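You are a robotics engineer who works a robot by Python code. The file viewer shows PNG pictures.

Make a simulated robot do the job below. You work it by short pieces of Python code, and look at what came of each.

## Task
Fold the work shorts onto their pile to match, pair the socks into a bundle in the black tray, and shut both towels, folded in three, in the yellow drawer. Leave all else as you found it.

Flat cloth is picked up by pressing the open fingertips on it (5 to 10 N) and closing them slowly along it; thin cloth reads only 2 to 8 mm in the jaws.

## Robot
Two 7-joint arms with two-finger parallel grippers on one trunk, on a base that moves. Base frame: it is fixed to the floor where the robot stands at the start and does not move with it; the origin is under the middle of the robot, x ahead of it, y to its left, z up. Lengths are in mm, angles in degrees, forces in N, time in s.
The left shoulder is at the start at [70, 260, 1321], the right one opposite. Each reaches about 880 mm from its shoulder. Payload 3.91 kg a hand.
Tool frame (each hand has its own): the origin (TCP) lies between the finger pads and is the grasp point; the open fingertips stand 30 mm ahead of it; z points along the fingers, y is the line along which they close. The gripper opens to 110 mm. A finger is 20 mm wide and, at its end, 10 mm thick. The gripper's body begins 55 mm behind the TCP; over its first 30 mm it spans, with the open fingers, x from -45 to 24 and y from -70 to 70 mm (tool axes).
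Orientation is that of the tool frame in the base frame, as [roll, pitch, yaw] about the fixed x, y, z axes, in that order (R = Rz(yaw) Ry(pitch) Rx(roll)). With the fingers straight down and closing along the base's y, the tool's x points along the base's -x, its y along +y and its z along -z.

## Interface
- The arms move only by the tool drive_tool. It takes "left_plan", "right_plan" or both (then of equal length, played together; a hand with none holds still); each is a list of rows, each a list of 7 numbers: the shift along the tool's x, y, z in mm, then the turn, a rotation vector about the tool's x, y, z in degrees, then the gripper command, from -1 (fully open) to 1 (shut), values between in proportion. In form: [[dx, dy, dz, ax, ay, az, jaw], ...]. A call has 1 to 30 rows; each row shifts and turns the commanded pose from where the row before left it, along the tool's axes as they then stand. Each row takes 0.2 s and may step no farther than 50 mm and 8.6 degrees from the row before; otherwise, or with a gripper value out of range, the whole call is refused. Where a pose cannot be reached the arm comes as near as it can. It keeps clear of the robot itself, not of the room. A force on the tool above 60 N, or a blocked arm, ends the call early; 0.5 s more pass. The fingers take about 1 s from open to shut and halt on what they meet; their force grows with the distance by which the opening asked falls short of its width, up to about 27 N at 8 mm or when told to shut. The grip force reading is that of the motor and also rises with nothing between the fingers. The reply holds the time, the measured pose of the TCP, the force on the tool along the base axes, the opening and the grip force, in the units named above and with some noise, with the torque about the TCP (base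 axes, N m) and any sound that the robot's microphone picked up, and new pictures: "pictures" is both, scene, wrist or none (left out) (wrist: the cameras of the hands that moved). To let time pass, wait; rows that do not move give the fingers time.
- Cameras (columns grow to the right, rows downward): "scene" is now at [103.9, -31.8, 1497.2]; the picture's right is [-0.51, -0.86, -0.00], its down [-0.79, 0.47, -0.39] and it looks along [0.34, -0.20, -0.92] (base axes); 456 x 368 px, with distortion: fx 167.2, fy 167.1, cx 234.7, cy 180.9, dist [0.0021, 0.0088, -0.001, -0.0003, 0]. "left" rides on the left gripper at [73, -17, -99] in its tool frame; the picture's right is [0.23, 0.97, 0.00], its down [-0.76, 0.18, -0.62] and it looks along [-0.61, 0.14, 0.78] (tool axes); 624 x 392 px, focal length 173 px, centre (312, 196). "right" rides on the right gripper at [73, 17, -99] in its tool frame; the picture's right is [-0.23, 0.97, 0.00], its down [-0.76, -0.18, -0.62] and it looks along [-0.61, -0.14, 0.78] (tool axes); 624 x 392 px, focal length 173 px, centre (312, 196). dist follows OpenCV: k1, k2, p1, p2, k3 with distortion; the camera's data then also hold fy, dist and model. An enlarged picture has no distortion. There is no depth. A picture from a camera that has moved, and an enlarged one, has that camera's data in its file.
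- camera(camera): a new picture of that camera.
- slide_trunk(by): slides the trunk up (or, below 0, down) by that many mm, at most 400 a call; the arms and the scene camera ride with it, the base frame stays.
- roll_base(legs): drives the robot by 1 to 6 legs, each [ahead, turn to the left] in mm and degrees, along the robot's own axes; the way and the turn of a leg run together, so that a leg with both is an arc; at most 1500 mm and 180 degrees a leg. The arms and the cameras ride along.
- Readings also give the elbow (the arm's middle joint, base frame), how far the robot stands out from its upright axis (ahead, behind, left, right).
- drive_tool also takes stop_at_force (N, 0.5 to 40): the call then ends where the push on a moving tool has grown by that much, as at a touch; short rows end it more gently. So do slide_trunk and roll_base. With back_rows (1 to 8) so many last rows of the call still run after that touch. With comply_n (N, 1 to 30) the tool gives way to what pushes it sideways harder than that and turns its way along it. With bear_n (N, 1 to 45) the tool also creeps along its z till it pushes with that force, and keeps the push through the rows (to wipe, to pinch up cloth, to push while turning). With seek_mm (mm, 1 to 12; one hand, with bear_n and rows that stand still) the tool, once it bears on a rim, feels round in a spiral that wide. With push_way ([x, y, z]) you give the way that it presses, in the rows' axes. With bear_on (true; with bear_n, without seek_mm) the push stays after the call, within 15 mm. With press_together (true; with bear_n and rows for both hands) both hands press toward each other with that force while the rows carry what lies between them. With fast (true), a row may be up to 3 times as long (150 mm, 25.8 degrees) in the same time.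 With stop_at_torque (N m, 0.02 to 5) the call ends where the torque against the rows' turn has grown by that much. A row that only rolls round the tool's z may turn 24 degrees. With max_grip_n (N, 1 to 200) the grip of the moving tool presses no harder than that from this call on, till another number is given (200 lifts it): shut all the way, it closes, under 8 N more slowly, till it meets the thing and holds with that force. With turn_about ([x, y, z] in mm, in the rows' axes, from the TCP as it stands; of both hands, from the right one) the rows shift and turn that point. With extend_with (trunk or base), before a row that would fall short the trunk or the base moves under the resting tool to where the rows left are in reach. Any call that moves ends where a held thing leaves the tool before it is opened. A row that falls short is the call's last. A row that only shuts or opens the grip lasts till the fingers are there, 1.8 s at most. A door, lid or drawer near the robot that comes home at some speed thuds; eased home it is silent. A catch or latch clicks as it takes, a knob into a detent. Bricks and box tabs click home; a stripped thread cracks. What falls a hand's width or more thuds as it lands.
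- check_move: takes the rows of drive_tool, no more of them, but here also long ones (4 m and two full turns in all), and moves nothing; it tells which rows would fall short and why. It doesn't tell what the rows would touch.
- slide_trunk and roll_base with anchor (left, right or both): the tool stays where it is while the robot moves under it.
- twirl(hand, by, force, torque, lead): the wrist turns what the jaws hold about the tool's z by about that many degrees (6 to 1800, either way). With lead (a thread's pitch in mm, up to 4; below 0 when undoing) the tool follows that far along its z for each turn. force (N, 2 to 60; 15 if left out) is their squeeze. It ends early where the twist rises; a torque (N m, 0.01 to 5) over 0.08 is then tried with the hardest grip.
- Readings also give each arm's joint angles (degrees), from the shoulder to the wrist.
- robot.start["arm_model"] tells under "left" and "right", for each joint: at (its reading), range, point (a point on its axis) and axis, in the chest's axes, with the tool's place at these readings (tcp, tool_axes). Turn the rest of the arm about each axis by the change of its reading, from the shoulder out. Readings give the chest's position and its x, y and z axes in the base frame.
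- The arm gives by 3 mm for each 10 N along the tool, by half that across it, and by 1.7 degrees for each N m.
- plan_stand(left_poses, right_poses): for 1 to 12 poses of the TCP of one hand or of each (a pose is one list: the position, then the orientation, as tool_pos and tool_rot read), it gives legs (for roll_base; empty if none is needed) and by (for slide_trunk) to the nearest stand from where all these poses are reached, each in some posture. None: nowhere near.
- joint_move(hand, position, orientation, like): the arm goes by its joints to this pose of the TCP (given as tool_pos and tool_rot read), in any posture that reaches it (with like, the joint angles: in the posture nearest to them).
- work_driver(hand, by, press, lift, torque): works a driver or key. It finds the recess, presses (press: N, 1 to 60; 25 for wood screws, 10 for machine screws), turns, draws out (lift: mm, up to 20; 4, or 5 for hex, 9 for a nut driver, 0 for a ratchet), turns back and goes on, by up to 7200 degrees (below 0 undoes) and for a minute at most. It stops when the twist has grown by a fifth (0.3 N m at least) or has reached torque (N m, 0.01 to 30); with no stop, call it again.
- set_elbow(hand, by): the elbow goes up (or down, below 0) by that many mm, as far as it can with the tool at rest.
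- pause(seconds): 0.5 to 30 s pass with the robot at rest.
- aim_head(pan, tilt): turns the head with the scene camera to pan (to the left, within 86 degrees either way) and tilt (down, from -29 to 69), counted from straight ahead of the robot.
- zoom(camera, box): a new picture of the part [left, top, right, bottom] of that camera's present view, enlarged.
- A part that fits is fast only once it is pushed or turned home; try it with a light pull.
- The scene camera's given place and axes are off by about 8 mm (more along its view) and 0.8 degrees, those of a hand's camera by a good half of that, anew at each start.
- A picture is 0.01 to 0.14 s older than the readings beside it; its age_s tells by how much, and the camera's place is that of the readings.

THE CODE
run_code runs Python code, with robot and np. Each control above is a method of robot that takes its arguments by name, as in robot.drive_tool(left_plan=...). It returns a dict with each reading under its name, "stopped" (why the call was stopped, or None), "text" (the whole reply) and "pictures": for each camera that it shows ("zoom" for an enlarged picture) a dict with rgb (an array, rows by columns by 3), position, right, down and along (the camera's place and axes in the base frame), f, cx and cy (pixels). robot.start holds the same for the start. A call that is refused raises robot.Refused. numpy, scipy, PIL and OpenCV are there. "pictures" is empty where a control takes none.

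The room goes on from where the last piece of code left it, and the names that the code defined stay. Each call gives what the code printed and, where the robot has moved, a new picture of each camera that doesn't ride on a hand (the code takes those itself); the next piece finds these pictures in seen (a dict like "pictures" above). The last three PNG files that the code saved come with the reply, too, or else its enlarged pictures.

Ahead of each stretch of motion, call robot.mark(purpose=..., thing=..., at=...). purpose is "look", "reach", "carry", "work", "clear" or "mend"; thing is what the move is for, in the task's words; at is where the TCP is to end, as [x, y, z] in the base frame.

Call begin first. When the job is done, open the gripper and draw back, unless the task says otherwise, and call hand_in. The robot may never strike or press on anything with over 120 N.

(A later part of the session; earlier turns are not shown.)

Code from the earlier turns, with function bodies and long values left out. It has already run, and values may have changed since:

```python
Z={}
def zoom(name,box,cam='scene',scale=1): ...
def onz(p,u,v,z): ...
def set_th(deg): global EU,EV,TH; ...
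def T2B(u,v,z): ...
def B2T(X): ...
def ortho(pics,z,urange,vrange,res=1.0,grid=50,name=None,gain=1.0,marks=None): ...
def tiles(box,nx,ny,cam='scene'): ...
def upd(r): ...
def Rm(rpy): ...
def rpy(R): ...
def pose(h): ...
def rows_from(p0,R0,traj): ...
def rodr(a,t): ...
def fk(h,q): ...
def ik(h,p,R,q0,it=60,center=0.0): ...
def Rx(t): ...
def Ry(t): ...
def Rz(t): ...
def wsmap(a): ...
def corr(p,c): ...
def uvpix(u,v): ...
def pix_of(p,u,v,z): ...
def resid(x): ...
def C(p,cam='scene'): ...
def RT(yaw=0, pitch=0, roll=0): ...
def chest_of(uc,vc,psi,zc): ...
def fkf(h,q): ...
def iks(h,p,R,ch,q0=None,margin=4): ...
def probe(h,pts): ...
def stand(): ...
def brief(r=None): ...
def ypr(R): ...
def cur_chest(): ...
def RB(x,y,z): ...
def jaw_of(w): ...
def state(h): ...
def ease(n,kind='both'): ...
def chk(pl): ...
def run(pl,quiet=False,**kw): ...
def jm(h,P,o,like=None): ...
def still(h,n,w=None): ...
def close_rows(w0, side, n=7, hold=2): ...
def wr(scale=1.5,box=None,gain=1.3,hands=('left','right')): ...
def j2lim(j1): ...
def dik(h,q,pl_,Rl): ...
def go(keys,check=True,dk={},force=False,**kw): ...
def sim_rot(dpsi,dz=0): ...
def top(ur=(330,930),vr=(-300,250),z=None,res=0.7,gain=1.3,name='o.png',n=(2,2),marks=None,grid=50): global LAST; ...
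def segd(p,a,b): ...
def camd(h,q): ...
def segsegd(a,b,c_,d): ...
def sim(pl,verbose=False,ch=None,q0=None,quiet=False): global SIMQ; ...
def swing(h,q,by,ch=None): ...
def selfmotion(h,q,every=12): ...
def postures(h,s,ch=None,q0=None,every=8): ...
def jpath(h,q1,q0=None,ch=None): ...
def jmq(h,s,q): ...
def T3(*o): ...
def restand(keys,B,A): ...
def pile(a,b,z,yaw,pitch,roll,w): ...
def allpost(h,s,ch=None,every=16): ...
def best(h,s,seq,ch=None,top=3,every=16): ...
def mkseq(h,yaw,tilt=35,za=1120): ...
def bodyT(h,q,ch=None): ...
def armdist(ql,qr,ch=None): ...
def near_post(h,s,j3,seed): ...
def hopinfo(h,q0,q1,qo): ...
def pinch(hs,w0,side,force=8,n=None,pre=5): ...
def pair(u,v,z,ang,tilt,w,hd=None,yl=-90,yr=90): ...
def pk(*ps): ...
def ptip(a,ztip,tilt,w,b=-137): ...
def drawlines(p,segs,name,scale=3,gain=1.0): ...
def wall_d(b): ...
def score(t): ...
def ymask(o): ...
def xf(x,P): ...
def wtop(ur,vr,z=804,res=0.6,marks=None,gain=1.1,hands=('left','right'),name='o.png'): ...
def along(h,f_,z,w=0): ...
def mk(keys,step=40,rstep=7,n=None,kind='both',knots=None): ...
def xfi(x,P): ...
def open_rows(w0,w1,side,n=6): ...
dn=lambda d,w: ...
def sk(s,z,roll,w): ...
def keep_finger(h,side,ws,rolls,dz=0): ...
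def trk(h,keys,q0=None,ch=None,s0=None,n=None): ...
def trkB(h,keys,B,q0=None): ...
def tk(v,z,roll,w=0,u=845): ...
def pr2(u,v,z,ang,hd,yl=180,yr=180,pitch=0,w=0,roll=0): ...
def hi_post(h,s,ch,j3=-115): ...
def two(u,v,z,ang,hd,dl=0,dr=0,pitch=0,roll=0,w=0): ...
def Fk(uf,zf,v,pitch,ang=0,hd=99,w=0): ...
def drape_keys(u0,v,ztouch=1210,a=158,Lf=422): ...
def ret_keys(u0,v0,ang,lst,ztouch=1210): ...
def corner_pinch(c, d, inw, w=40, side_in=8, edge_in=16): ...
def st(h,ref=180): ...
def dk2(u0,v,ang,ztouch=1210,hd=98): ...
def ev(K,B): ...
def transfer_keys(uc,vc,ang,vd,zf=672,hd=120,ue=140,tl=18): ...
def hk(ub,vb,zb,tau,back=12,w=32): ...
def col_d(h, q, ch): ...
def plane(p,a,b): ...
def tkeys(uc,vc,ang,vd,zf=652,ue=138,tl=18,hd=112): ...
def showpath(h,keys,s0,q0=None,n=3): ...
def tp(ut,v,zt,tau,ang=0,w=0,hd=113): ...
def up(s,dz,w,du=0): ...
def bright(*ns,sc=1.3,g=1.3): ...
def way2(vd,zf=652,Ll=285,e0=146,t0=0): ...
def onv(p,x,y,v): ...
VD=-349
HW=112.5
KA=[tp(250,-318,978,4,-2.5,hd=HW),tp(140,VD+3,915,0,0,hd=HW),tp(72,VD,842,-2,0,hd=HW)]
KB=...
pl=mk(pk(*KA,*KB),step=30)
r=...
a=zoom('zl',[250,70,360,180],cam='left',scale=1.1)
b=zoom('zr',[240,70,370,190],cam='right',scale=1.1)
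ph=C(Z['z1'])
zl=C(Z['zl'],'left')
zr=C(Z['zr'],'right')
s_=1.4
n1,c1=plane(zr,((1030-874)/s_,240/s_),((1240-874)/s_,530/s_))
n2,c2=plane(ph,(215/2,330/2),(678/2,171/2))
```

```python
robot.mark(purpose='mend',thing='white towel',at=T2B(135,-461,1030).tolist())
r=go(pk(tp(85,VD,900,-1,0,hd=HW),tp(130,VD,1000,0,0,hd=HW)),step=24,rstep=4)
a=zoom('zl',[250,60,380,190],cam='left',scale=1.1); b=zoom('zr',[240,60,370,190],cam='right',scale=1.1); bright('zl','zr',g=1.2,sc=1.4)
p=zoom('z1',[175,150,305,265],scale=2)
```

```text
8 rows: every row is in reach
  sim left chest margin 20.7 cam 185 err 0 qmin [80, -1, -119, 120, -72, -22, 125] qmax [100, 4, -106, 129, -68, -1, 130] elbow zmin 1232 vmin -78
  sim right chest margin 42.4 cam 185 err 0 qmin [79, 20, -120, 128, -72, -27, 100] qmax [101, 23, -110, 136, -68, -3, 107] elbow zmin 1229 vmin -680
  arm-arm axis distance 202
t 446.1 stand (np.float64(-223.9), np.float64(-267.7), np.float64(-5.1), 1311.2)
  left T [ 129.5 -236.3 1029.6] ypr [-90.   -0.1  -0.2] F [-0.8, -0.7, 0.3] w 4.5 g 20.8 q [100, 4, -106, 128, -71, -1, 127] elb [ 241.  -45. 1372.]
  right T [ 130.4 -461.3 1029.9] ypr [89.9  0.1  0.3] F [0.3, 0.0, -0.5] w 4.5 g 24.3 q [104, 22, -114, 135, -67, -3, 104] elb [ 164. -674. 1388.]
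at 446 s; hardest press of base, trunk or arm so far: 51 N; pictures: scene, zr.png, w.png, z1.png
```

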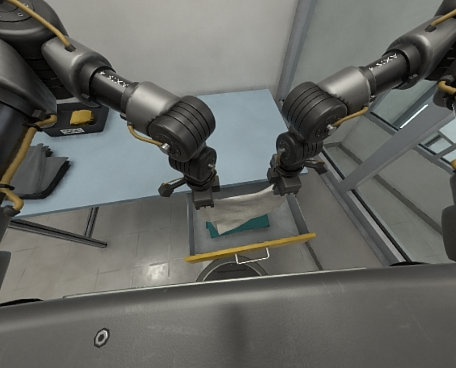

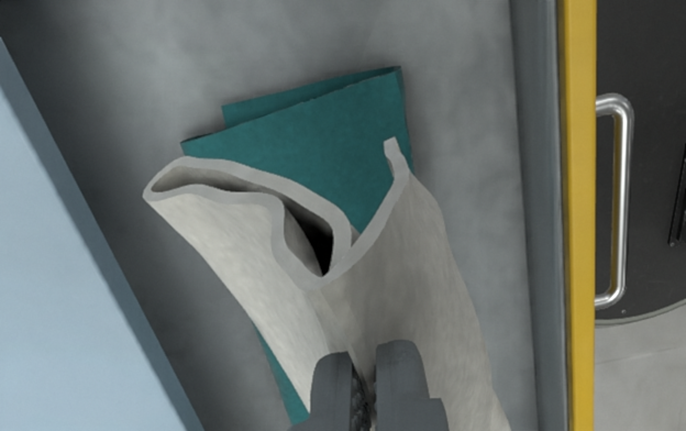

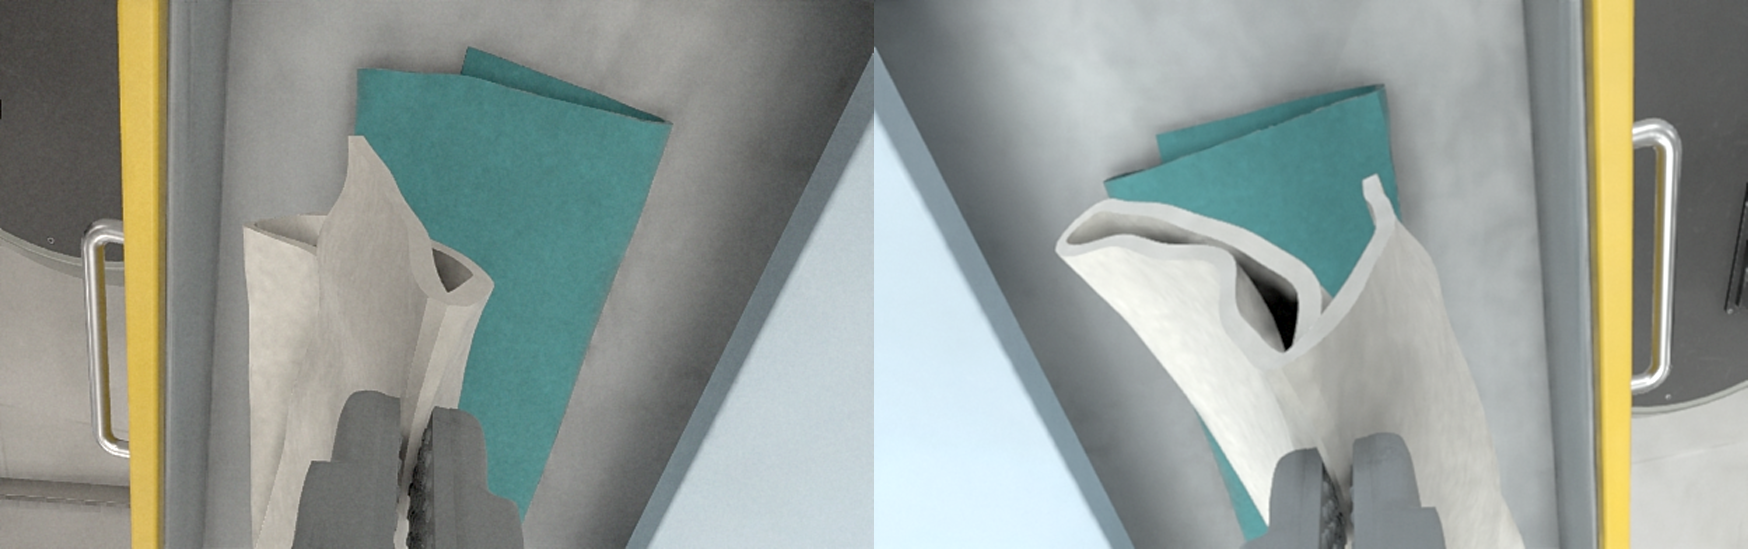

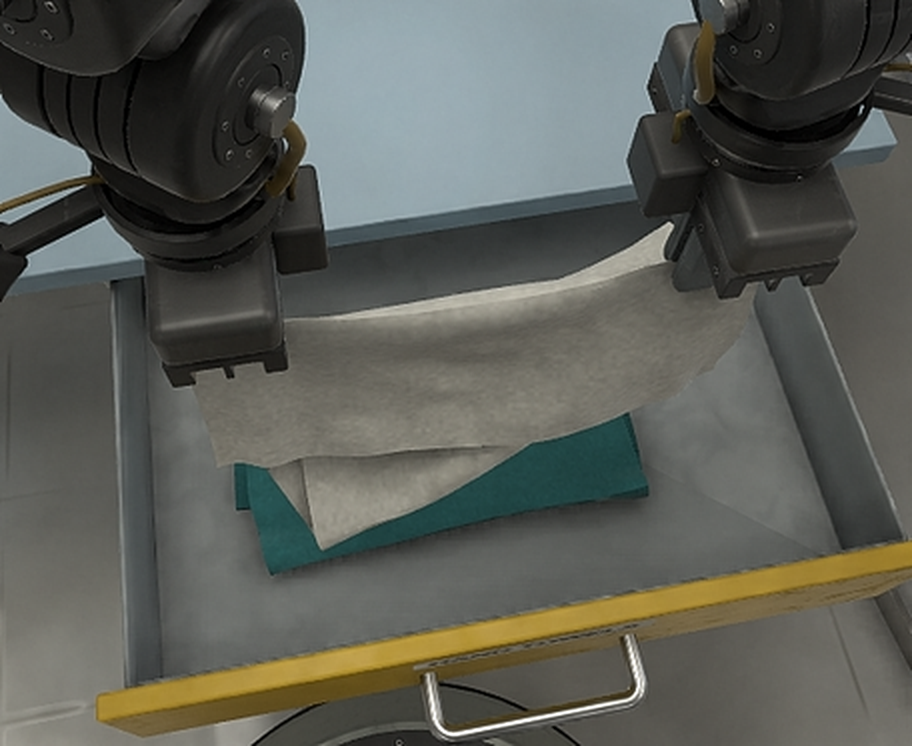

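```python
ph=C(Z['z1']); zl=C(Z['zl'],'left'); zr=C(Z['zr'],'right'); s_=1.4
print('left tip',T3((ph,323/2,549/2),(zl,245/s_,227/s_)))
print('flapL',T3((ph,219/2,467/2),(zl,356/s_,137/s_)))
print('right tip',T3((ph,671/2,223/2),(zr,(1057-874)/s_,247/s_)))
print('flapR',T3((ph,712/2,370/2),(zr,(1371-874)/s_,177/s_)))
print('teal',[B2T(onz(ph,x/2,y/2,662)).round().tolist() for x,y in [(272,575),(648,496),(236,509)]])
print('teal L',[B2T(onz(zl,x/s_,y/s_,662)).round().tolist() for x,y in [(358,69),(467,47),(670,123)]])
wr(scale=1.4,gain=1.2)
```

```text
left tip (array([  63.9, -254.8,  814.2]), [1.8, 1.8])
flapL (array([ 105.3, -204.4,  877.1]), [1.8, 1.8])
right tip (array([ 206. , -501.1,  899.4]), [0.4, 0.4])
flapR (array([ 111.7, -497.7,  891.5]), [2.6, 2.6])
teal [[89.0, -210.0, 662.0], [97.0, -501.0, 662.0], [142.0, -189.0, 662.0]]
teal L [[89.0, -204.0, 662.0], [143.0, -182.0, 662.0], [261.0, -190.0, 662.0]]
at 446 s; hardest press of base, trunk or arm so far: 51 N; pictures: w.png
```

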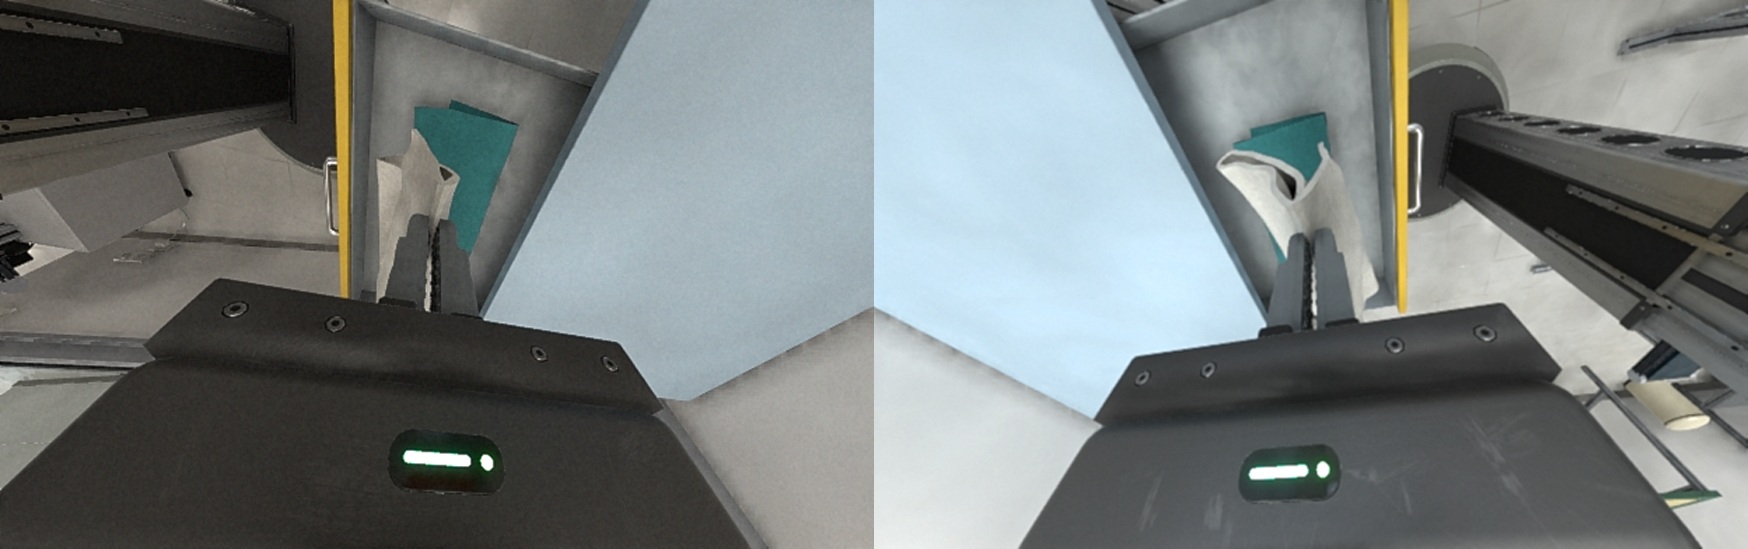

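```python
r=run({'right_plan':[[0,0,0,0,0,0,1.0]]},max_grip_n=2)
r=upd(robot.pause(seconds=2.0)); brief(r)
a=zoom('zl',[250,60,380,190],cam='left',scale=1.1); b=zoom('zr',[240,60,370,190],cam='right',scale=1.1); bright('zl','zr',g=1.2,sc=1.4)
```

```text
* left_mean force [-0.66, -0.68, 0.05]
  * right_mean force [0.26, 0.0, -0.5]
t 447.2 stand (np.float64(-223.9), np.float64(-267.7), np.float64(-5.0), 1311.3)
  left T [ 129.3 -236.4 1029.5] ypr [-90.   -0.1  -0.1] F [-0.6, -0.8, 0.1] w 4.5 g 20.9 q [100, 4, -106, 128, -71, -1, 127] elb [ 241.  -45. 1372.]
  right T [ 129.8 -461.2 1030.2] ypr [89.9  0.1  0.2] F [0.5, 0.3, -0.5] w 6.0 g 3.8 q [104, 22, -114, 135, -68, -3, 105] elb [ 164. -674. 1388.]
  * left_mean force [-0.64, -0.63, 0.06]
  * right_mean force [0.27, 0.09, -0.63]
t 449.5 stand (np.float64(-223.9), np.float64(-267.7), np.float64(-5.1), 1311.3)
  left T [ 129.4 -236.4 1029.5] ypr [-90.   -0.1  -0.1] F [-0.9, -0.6, 0.4] w 4.5 g 20.7 q [100, 4, -106, 128, -71, -1, 127] elb [ 241.  -45. 1372.]
  right T [ 129.9 -461.3 1029.9] ypr [89.9  0.1  0.2] F [0.3, 0.1, -0.7] w 6.0 g 3.4 q [104, 22, -114, 135, -68, -3, 105] elb [ 164. -674. 1387.]
at 449 s; hardest press of base, trunk or arm so far: 51 N; pictures: scene, zl.png, zr.png, w.png
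```

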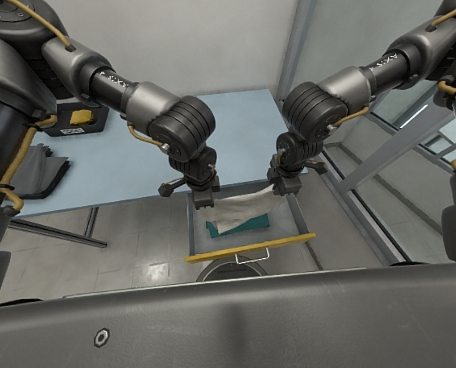

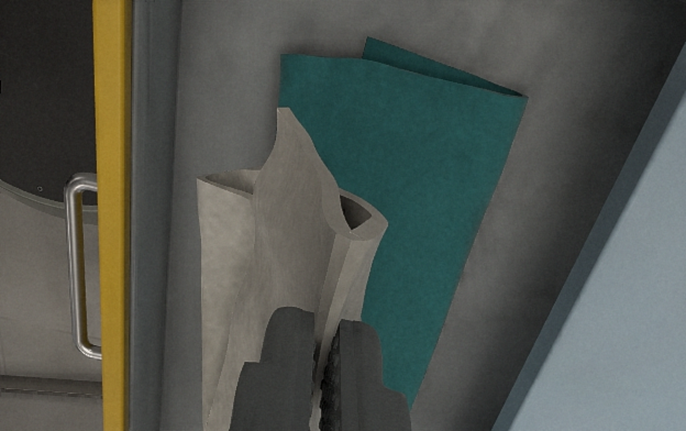

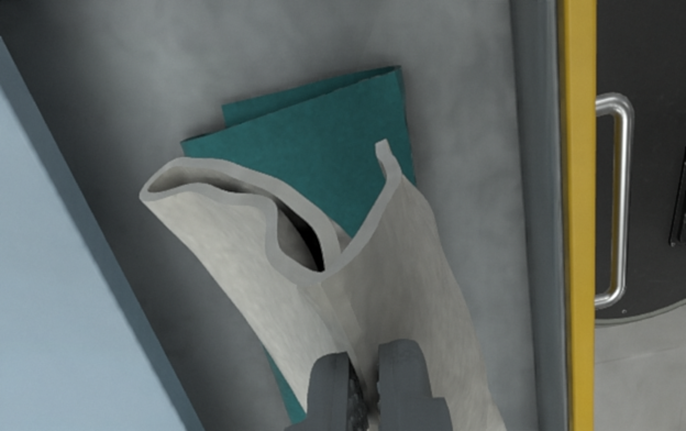

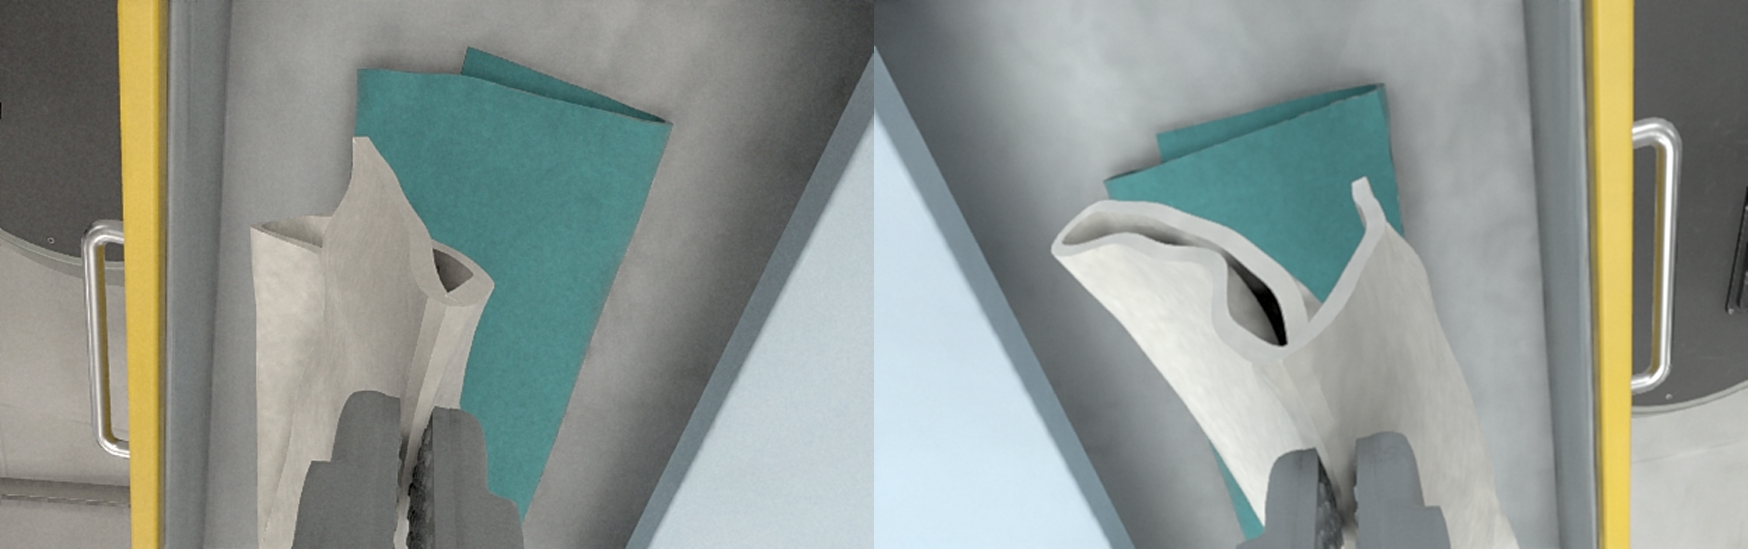

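```python
r=go(pk(tp(200,-340,1050,4,0,hd=HW),tp(300,-325,1075,8,0,hd=HW)),step=30,rstep=4)
if r and not r.get('stopped'):
    r=upd(robot.roll_base(legs=[[118,0]])); brief(r)
a=zoom('zl',[250,60,380,190],cam='left',scale=1.1); b=zoom('zr',[240,60,370,190],cam='right',scale=1.1); bright('zl','zr',g=1.2,sc=1.4)
p=zoom('z1',[170,100,300,215],scale=2)
```

```text
7 rows: every row is in reach
  sim left chest margin 27.1 cam 181 err 0 qmin [102, 5, -108, 105, -74, 0, 97] qmax [110, 13, -105, 128, -72, 7, 126] elbow zmin 1381 vmin -39
  sim right chest margin 39.2 cam 184 err 0 qmin [106, 17, -113, 104, -69, -2, 81] qmax [111, 22, -111, 134, -68, 8, 104] elbow zmin 1396 vmin -675
  arm-arm axis distance 224
t 451.3 stand (np.float64(-223.9), np.float64(-267.7), np.float64(-5.1), 1310.9)
  left T [ 296.  -212.1 1105.7] ypr [-90.   -0.1   8.2] F [-0.8, -0.6, 0.4] w 4.5 g 20.8 q [112, 12, -111, 106, -70, 8, 98] elb [ 224.   10. 1442.]
  right T [ 295.7 -437.7 1104.4] ypr [90.  -0.  -8.1] F [0.4, 0.0, -0.1] w 5.7 g 3.3 q [111, 17, -112, 104, -69, 8, 81] elb [ 162. -642. 1435.]
t 453.6 stand (np.float64(-106.7), np.float64(-273.7), np.float64(-5.4), 1310.9)
  left T [ 413.3 -222.5 1106.4] ypr [-90.   -0.1   8.3] F [-0.6, -0.6, 0.2] w 4.5 g 21.1 q [112, 12, -111, 106, -70, 8, 98] elb [ 343.   -0. 1442.]
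  right T [ 413.3 -448.1 1105.3] ypr [90.  -0.1 -8.2] F [0.3, -0.2, -0.1] w 5.7 g 3.6 q [111, 17, -112, 104, -69, 8, 81] elb [ 280. -654. 1435.]
at 456 s; hardest press of base, trunk or arm so far: 51 N; pictures: scene, zr.png, w.png, z1.png
```

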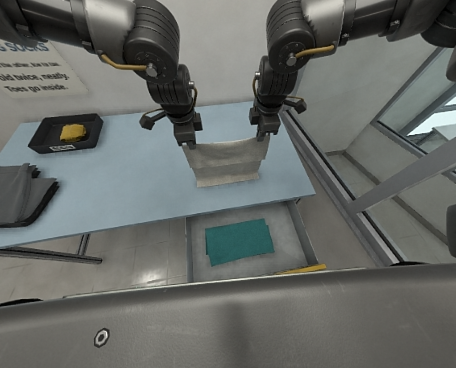

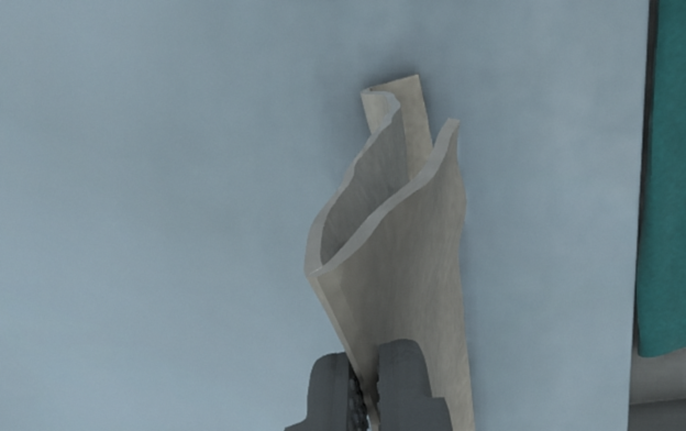

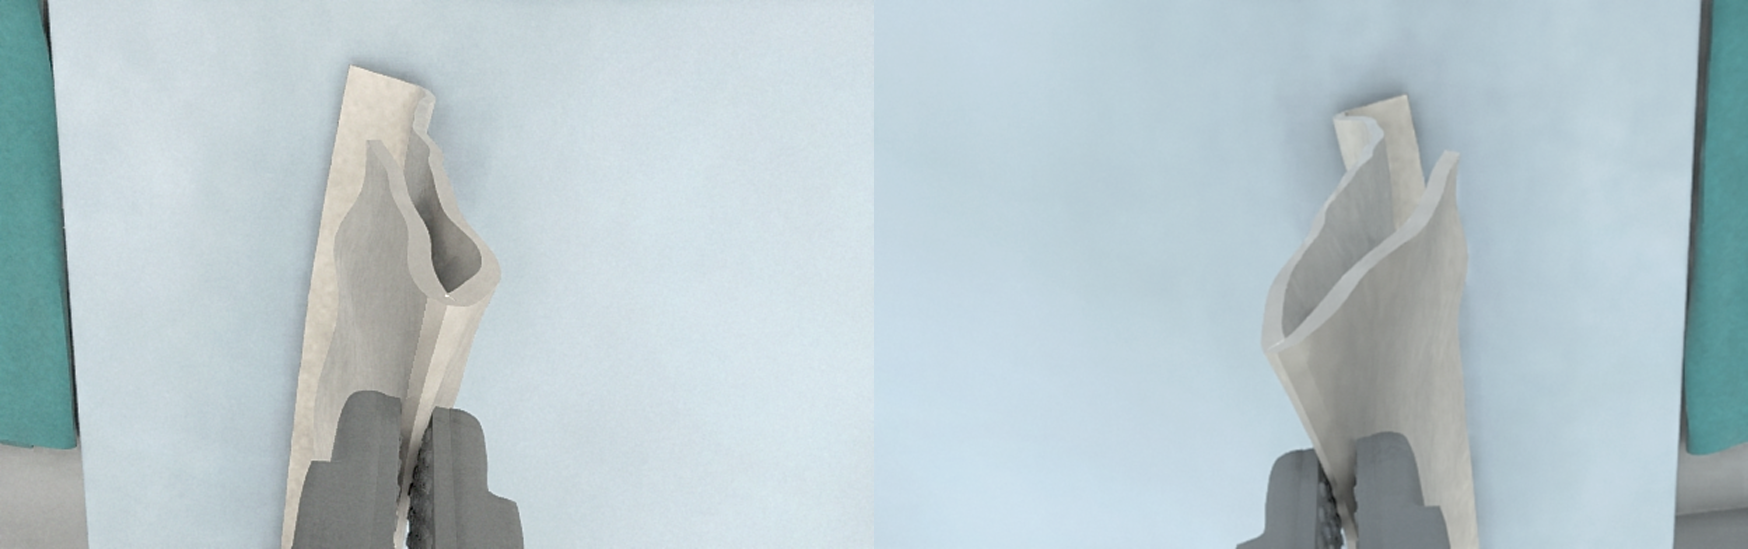

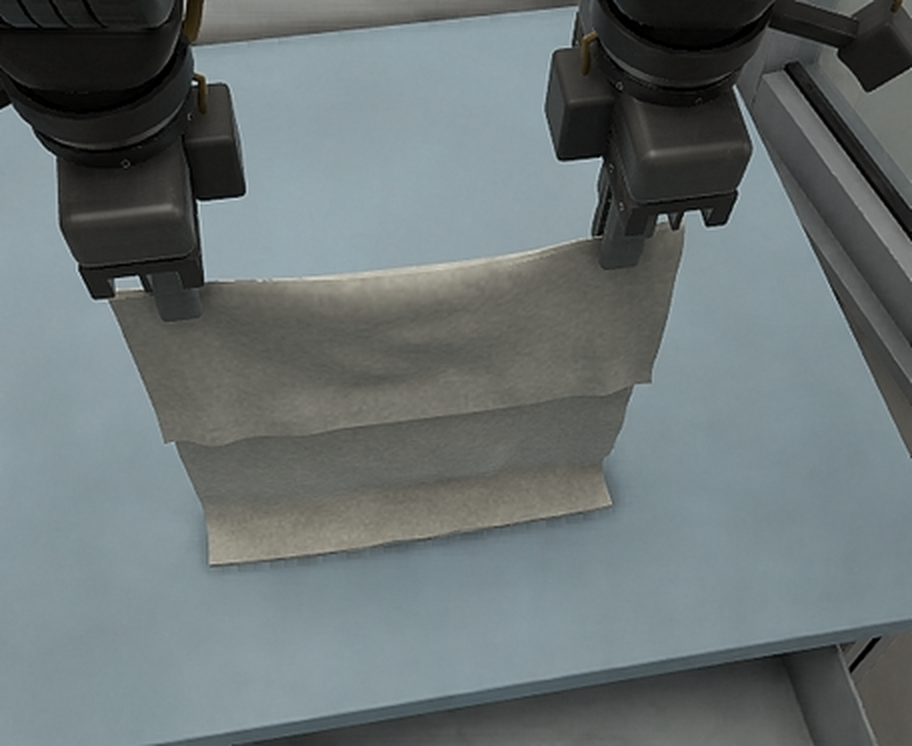

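```python
ph=C(Z['z1']); zl=C(Z['zl'],'left'); zr=C(Z['zr'],'right'); s_=1.4
print('flapL',T3((ph,165/2,442/2),(zl,373/s_,141/s_)))
print('flapR',T3((ph,651/2,382/2),(zr,(1452-874)/s_,151/s_)))
print('E0L',T3((ph,209/2,565/2),(zl,351/s_,66/s_)),'E0R',T3((ph,612/2,505/2),(zr,(1407-874)/s_,95/s_)))
robot.mark(purpose='carry',thing='white towel',at=T2B(115,-461,712).tolist())
r=go(pk(tp(412,-340,1140,8,0,hd=HW)),step=20,dk=dict(max_grip_n=24))
a=zoom('zl',[250,60,380,190],cam='left',scale=1.1); b=zoom('zr',[240,60,370,190],cam='right',scale=1.1); bright('zl','zr',g=1.2,sc=1.4)
p=zoom('z1',[170,100,300,215],scale=2)
```

```text
flapL (array([ 418.8, -190.8,  955.5]), [2.9, 2.9])
flapR (array([ 396.4, -485.7,  978.8]), [2.0, 2.0])
E0L (array([ 421.8, -187.3,  796.2]), [3.0, 3.0]) E0R (array([ 417.6, -486.4,  808. ]), [2.6, 2.6])
4 rows: every row is in reach
  sim left chest margin 34.2 cam 178 err 0 qmin [113, 12, -111, 106, -73, 10, 98] qmax [119, 12, -108, 106, -70, 16, 98] elbow zmin 1450 vmin -0
  sim right chest margin 39.4 cam 181 err 0 qmin [113, 17, -112, 105, -72, 9, 81] qmax [118, 18, -109, 105, -69, 16, 81] elbow zmin 1443 vmin -659
  arm-arm axis distance 224
t 457.6 stand (np.float64(-106.8), np.float64(-273.7), np.float64(-5.4), 1311.7)
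  left T [ 409.6 -227.8 1168.3] ypr [-90.   -0.2   7.7] F [-0.7, -0.4, 0.0] w 4.5 g 21.1 q [121, 11, -111, 106, -69, 17, 98] elb [ 319.   -3. 1495.]
  right T [ 409.2 -452.4 1169. ] ypr [90.  0. -8.] F [0.3, 0.1, -0.3] w 4.2 g 26.4 q [120, 18, -113, 105, -69, 16, 82] elb [ 256. -655. 1488.]
at 460 s; hardest press of base, trunk or arm so far: 51 N; pictures: scene, zr.png, w.png, z1.png
```

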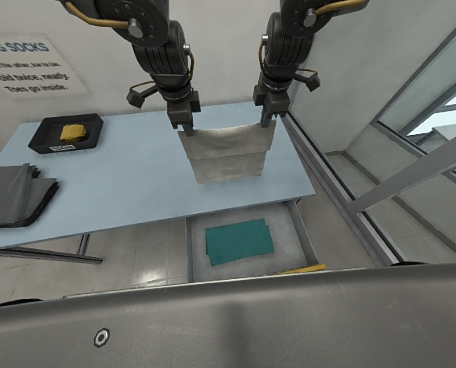

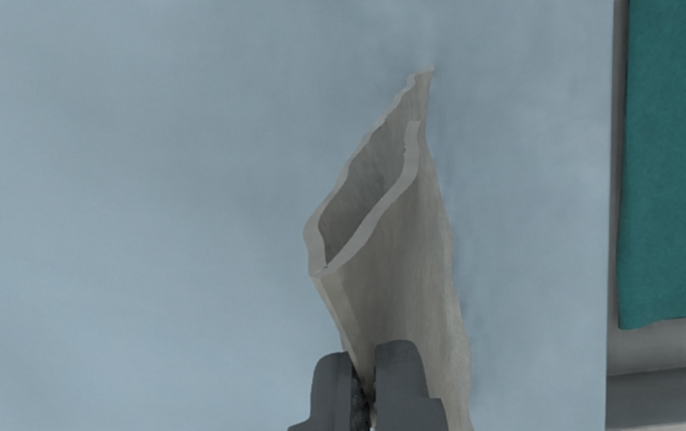

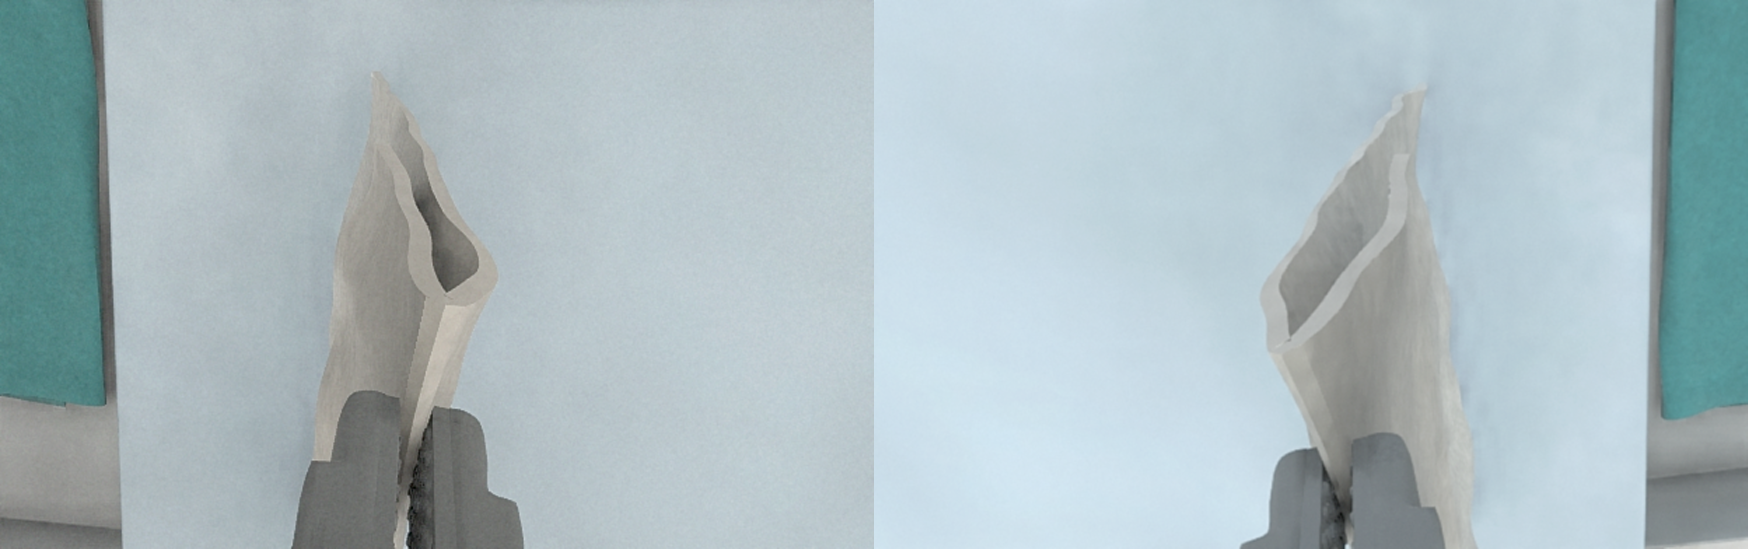

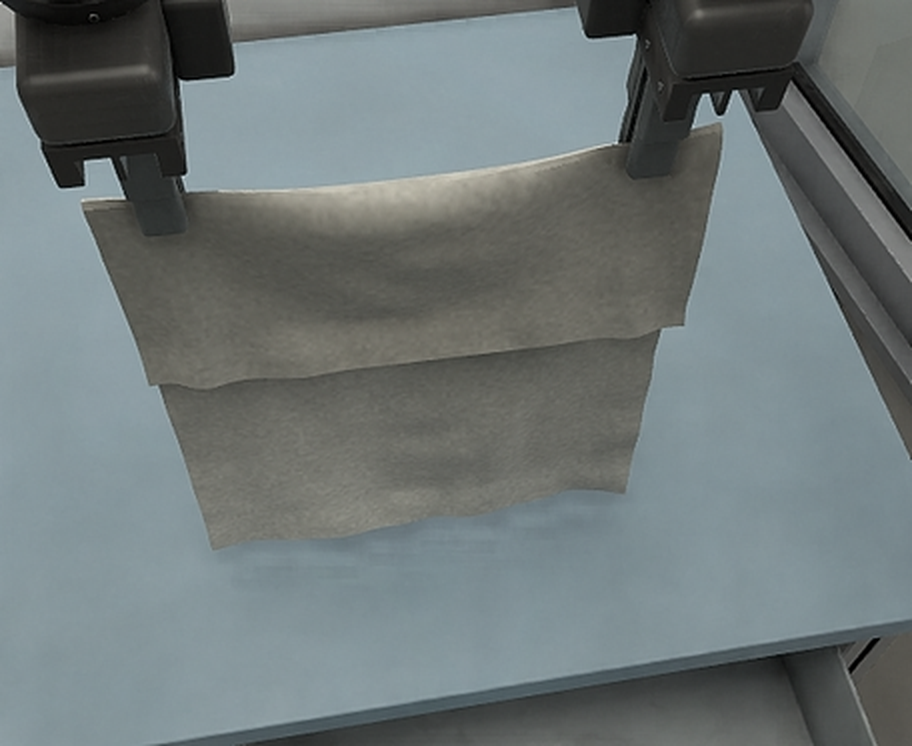

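```python
ph=C(Z['z1']); zl=C(Z['zl'],'left'); zr=C(Z['zr'],'right'); s_=1.4
print('E0L',T3((ph,213/2,549/2),(zl,376/s_,71/s_)),'E0R',T3((ph,626/2,493/2),(zr,(1426-874)/s_,87/s_)))
print('flapR',T3((ph,684/2,325/2),(zr,(1402-874)/s_,154/s_)),'flapL',T3((ph,150/2,384/2),(zl,381/s_,141/s_)))
r=upd(robot.roll_base(legs=[[-135,0]])); brief(r)
VD=-348; zt=665+311
KA=[tp(235,VD+10,1125,6,0,hd=HW),tp(150,VD+2,1050,1,0,hd=HW),tp(84,VD,zt+17,-3,0,hd=HW)]
KB=[tp(98,VD,zt+3,-2,0,hd=HW),tp(128,VD,zt-17,2,0,hd=HW),tp(185,VD,zt-80,10,0,hd=HW),tp(248,VD,zt-146,16,0,hd=HW)]
pl=mk(pk(*KA,*KB),step=30); a=chk(pl); b=sim(pl)
if a and b and not r.get('stopped'):
    r=go(pk(*KA),step=22,rstep=4)
a=zoom('zl',[250,60,380,190],cam='left',scale=1.1); b=zoom('zr',[240,60,370,190],cam='right',scale=1.1); bright('zl','zr',g=1.2,sc=1.4)
p=zoom('z1',[175,150,305,265],scale=2)
```

```text
E0L (array([ 429.1, -194.2,  807.8]), [1.1, 1.1]) E0R (array([ 404.6, -488.5,  845.2]), [2.4, 2.4])
flapR (array([ 401.4, -493.4, 1027.3]), [3.3, 3.3]) flapL (array([ 413.9, -195.9, 1017.8]), [3.0, 3.0])
t 462.2 stand (np.float64(-237.7), np.float64(-262.1), np.float64(-4.9), 1311.6)
  left T [ 278.5 -215.6 1167.9] ypr [-89.9  -0.1   7.9] F [-0.4, -0.7, -0.1] w 4.5 g 21.1 q [121, 12, -111, 106, -69, 17, 99] elb [ 187.    9. 1495.]
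  right T [ 278.8 -440.3 1168.2] ypr [90.  -0.  -7.9] F [0.3, 0.0, -0.4] w 4.2 g 27.1 q [120, 18, -113, 105, -69, 16, 82] elb [ 125. -643. 1488.]
19 rows: every row is in reach
  sim left chest margin 22.7 cam 179 err 0 qmin [86, 1, -128, 99, -69, -26, 100] qmax [121, 11, -108, 131, -56, 17, 132] elbow zmin 1262 vmin -64
  sim right chest margin 40.5 cam 179 err 0 qmin [83, 18, -124, 103, -69, -30, 75] qmax [120, 23, -111, 139, -52, 16, 109] elbow zmin 1250 vmin -676
  arm-arm axis distance 213
13 rows: every row is in reach
  sim left chest margin 23.0 cam 179 err 0 qmin [103, 1, -111, 107, -69, -1, 100] qmax [121, 11, -108, 132, -64, 17, 132] elbow zmin 1388 vmin -64
  sim right chest margin 40.3 cam 181 err 0 qmin [104, 18, -117, 107, -69, -4, 83] qmax [120, 23, -111, 139, -65, 16, 109] elbow zmin 1388 vmin -676
  arm-arm axis distance 222
t 466.1 stand (np.float64(-237.7), np.float64(-262.1), np.float64(-4.9), 1312.5)
  left T [  84.7 -235.6 1023.5] ypr [-90.    0.1  -2.9] F [-0.5, -0.5, -0.3] w 4.5 g 20.0 q [103, 1, -111, 132, -64, -2, 132] elb [ 223.  -61. 1385.]
  right T [  84.  -460.5 1022.7] ypr [90.  -0.   2.8] F [0.3, 0.0, -0.3] w 4.2 g 26.8 q [104, 20, -117, 140, -65, -5, 109] elb [ 155. -664. 1389.]
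at 468 s; hardest press of base, trunk or arm so far: 51 N; pictures: scene, zr.png, w.png, z1.png
```

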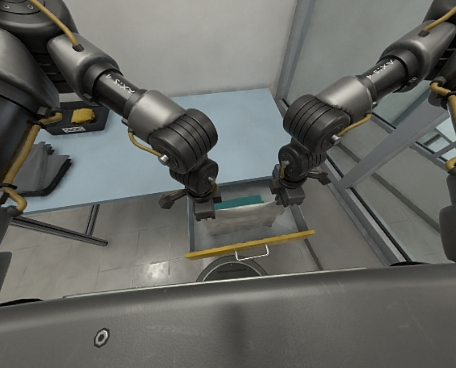

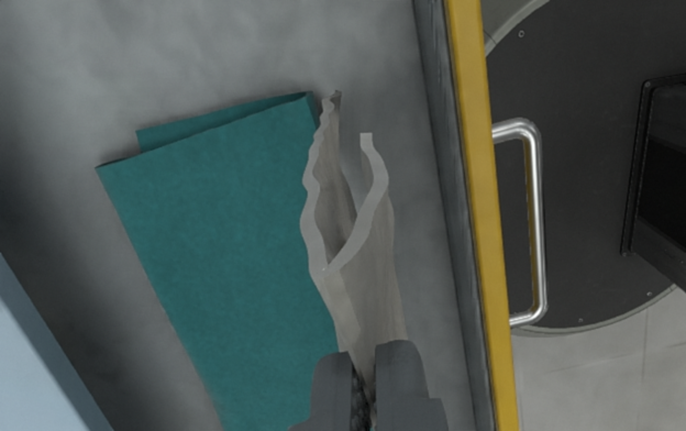

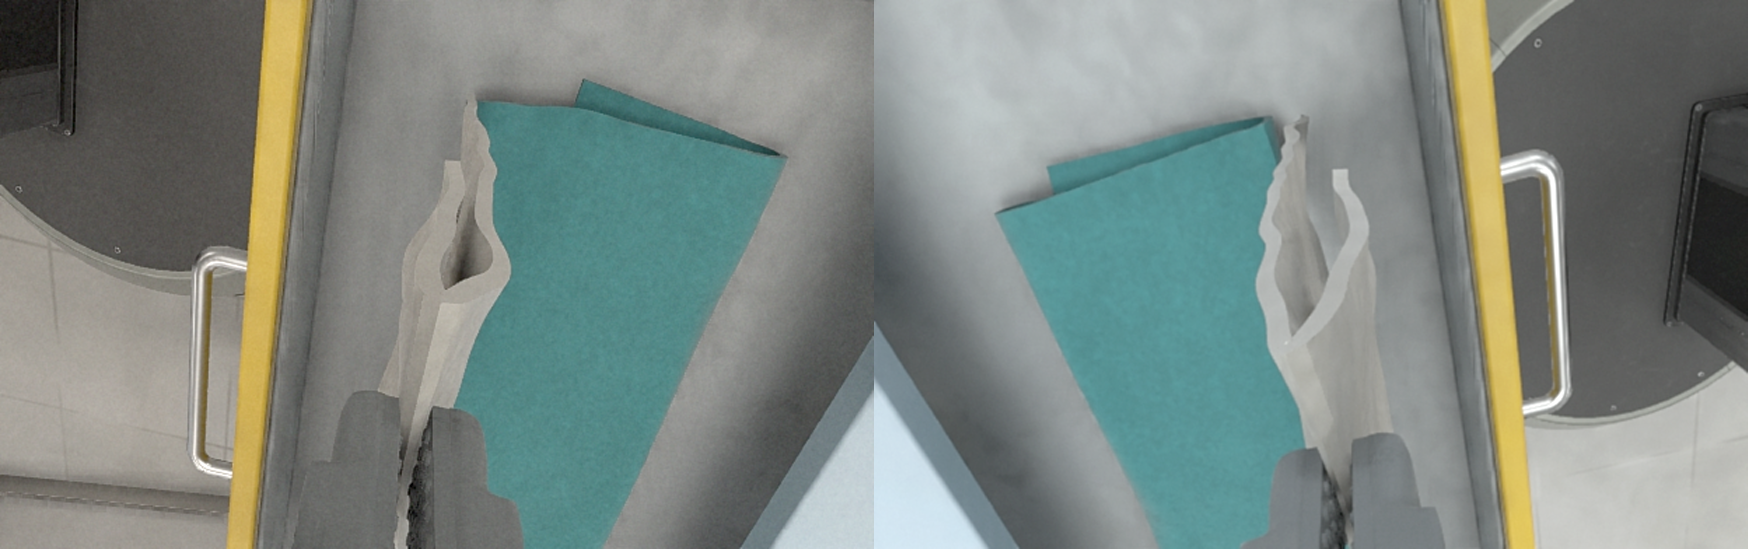

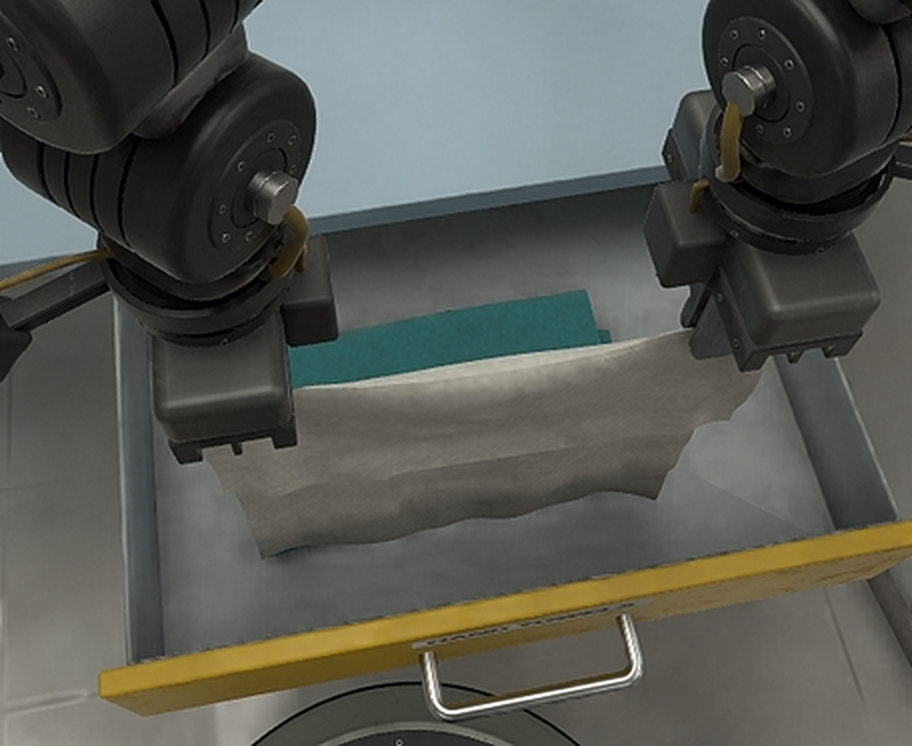

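```python
robot.mark(purpose='work',thing='white towel',at=T2B(113,-461,713).tolist())
KB=[tp(102,VD,zt+6,-2,0,hd=HW),tp(132,VD,zt-16,2,0,hd=HW),tp(189,VD,zt-80,10,0,hd=HW),tp(250,VD,zt-143,16,0,hd=HW)]
r=go(pk(*KB),step=22,rstep=4)
wr(scale=1.4,gain=1.2)
top((0,360),(-600,-120),z=667,res=0.6,gain=1.2,n=(1,1));None
```

```text
12 rows: every row is in reach
  sim left chest margin 23.2 cam 186 err 0 qmin [85, 1, -128, 98, -65, -25, 101] qmax [102, 2, -111, 130, -56, -2, 131] elbow zmin 1263 vmin -60
  sim right chest margin 40.8 cam 179 err 0 qmin [84, 19, -124, 103, -65, -29, 75] qmax [104, 21, -117, 138, -51, -5, 108] elbow zmin 1254 vmin -667
  arm-arm axis distance 213
t 470.6 stand (np.float64(-237.7), np.float64(-262.1), np.float64(-4.9), 1311.9)
  left T [ 242.1 -235.6  861.1] ypr [-90.1  -0.   15.8] F [-0.7, -0.4, 0.6] w 4.2 g 20.7 q [84, 2, -125, 98, -58, -26, 100] elb [ 228.  -50. 1254.]
  right T [ 242.5 -460.8  862. ] ypr [ 90.1  -0.1 -15.7] F [0.3, 0.1, -0.1] w 4.2 g 26.5 q [84, 19, -124, 102, -52, -28, 75] elb [ 162. -657. 1255.]
at 471 s; hardest press of base, trunk or arm so far: 51 N; pictures: scene, w.png, o.png
```

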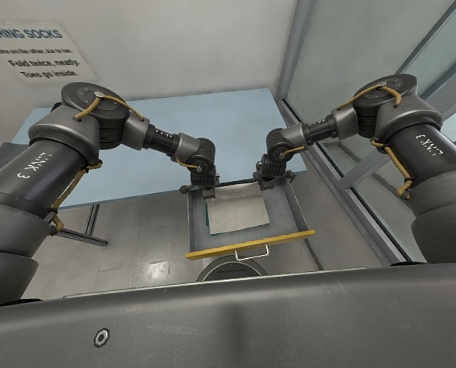

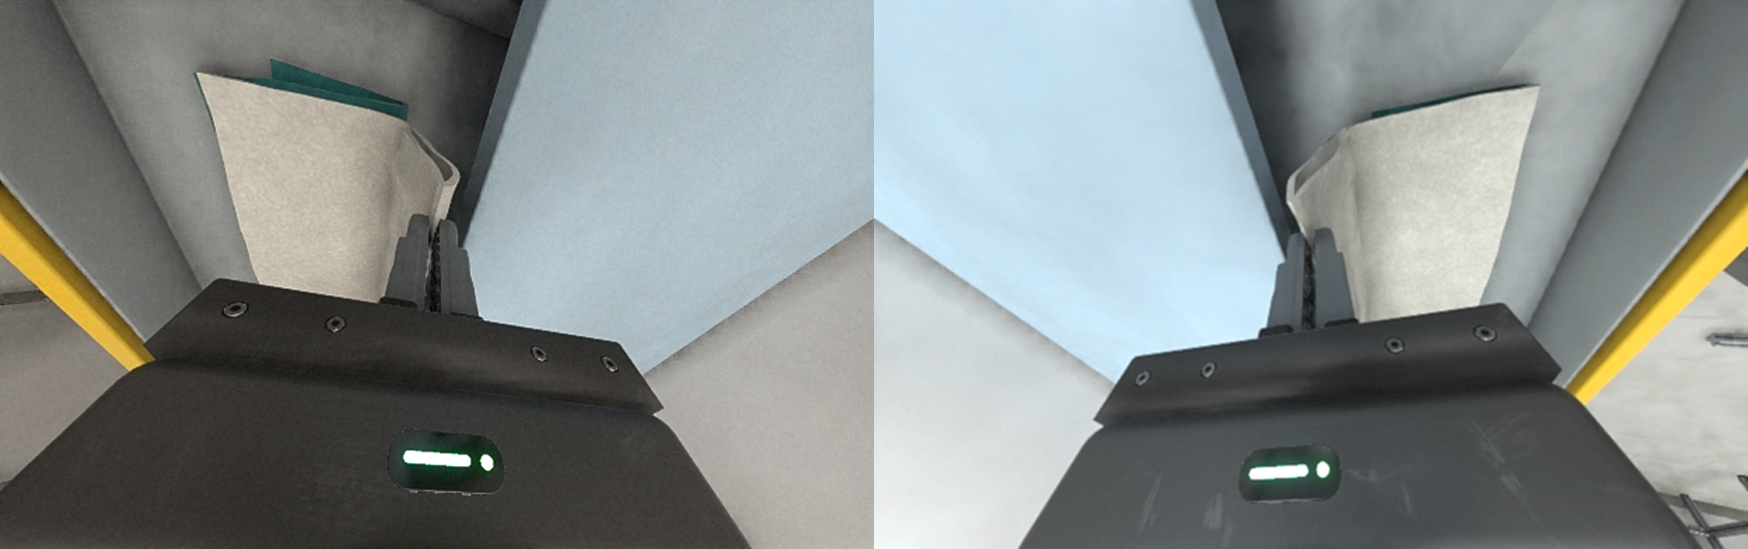

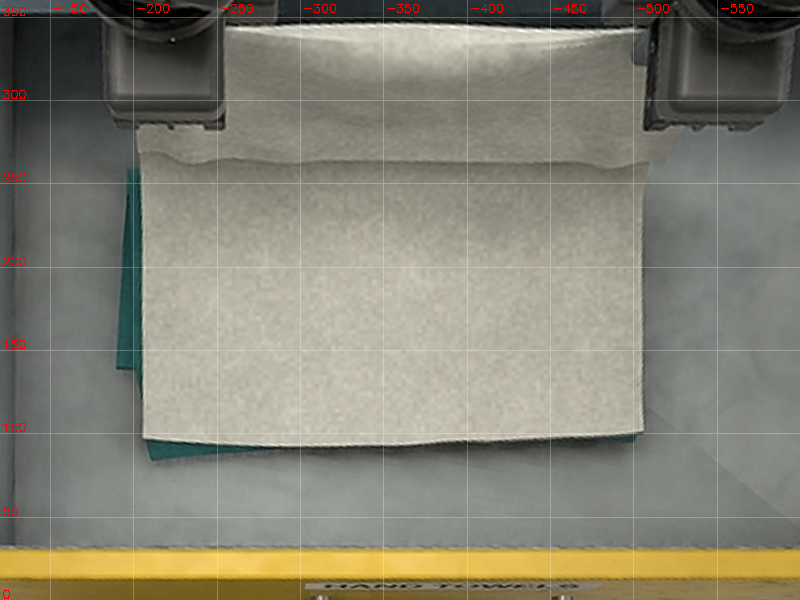

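```python
KC=[tp(242,VD,814,16,0.3,hd=HW),tp(229,VD,788,16,0.5,hd=HW),tp(197,VD,761,15,0.5,hd=HW),tp(164,VD,731,13,0.5,hd=HW),tp(135,VD,703,12,0.5,hd=HW),tp(119,VD,686,11,0.5,hd=HW)]
r=go(pk(*KC),step=17,rstep=4)
a=zoom('zl',[230,40,470,230],cam='left',scale=1.1); b=zoom('zr',[150,40,390,230],cam='right',scale=1.1); bright('zl','zr',g=1.15)
wtop((60,330),{'left':(-330,-150),'right':(-550,-370)},z=676,res=0.35,gain=1.2)
```

```text
13 rows: every row is in reach
  sim left chest margin 16.7 cam 184 err 0 qmin [63, -3, -133, 90, -58, -38, 100] qmax [83, 2, -125, 98, -50, -27, 102] elbow zmin 1124 vmin -79
  sim right chest margin 37.2 cam 172 err 0 qmin [64, 18, -132, 98, -51, -41, 68] qmax [83, 19, -124, 102, -38, -29, 74] elbow zmin 1131 vmin -656
  arm-arm axis distance 223
t 474.5 stand (np.float64(-237.7), np.float64(-262.1), np.float64(-4.9), 1310.8)
  left T [ 112.6 -235.   715.7] ypr [-89.5  -0.   11.3] F [-0.1, -0.2, 0.6] w 4.2 g 19.8 q [60, 1, -126, 90, -54, -41, 95] elb [ 169.  -58. 1105.]
  right T [ 114.6 -459.9  715.4] ypr [ 90.3  -0.  -11.1] F [0.6, 0.0, 0.5] w 4.2 g 26.6 q [60, 21, -124, 98, -42, -43, 64] elb [ 105. -664. 1116.]
at 475 s; hardest press of base, trunk or arm so far: 51 N; pictures: scene, zr.png, w.png, o.png
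```

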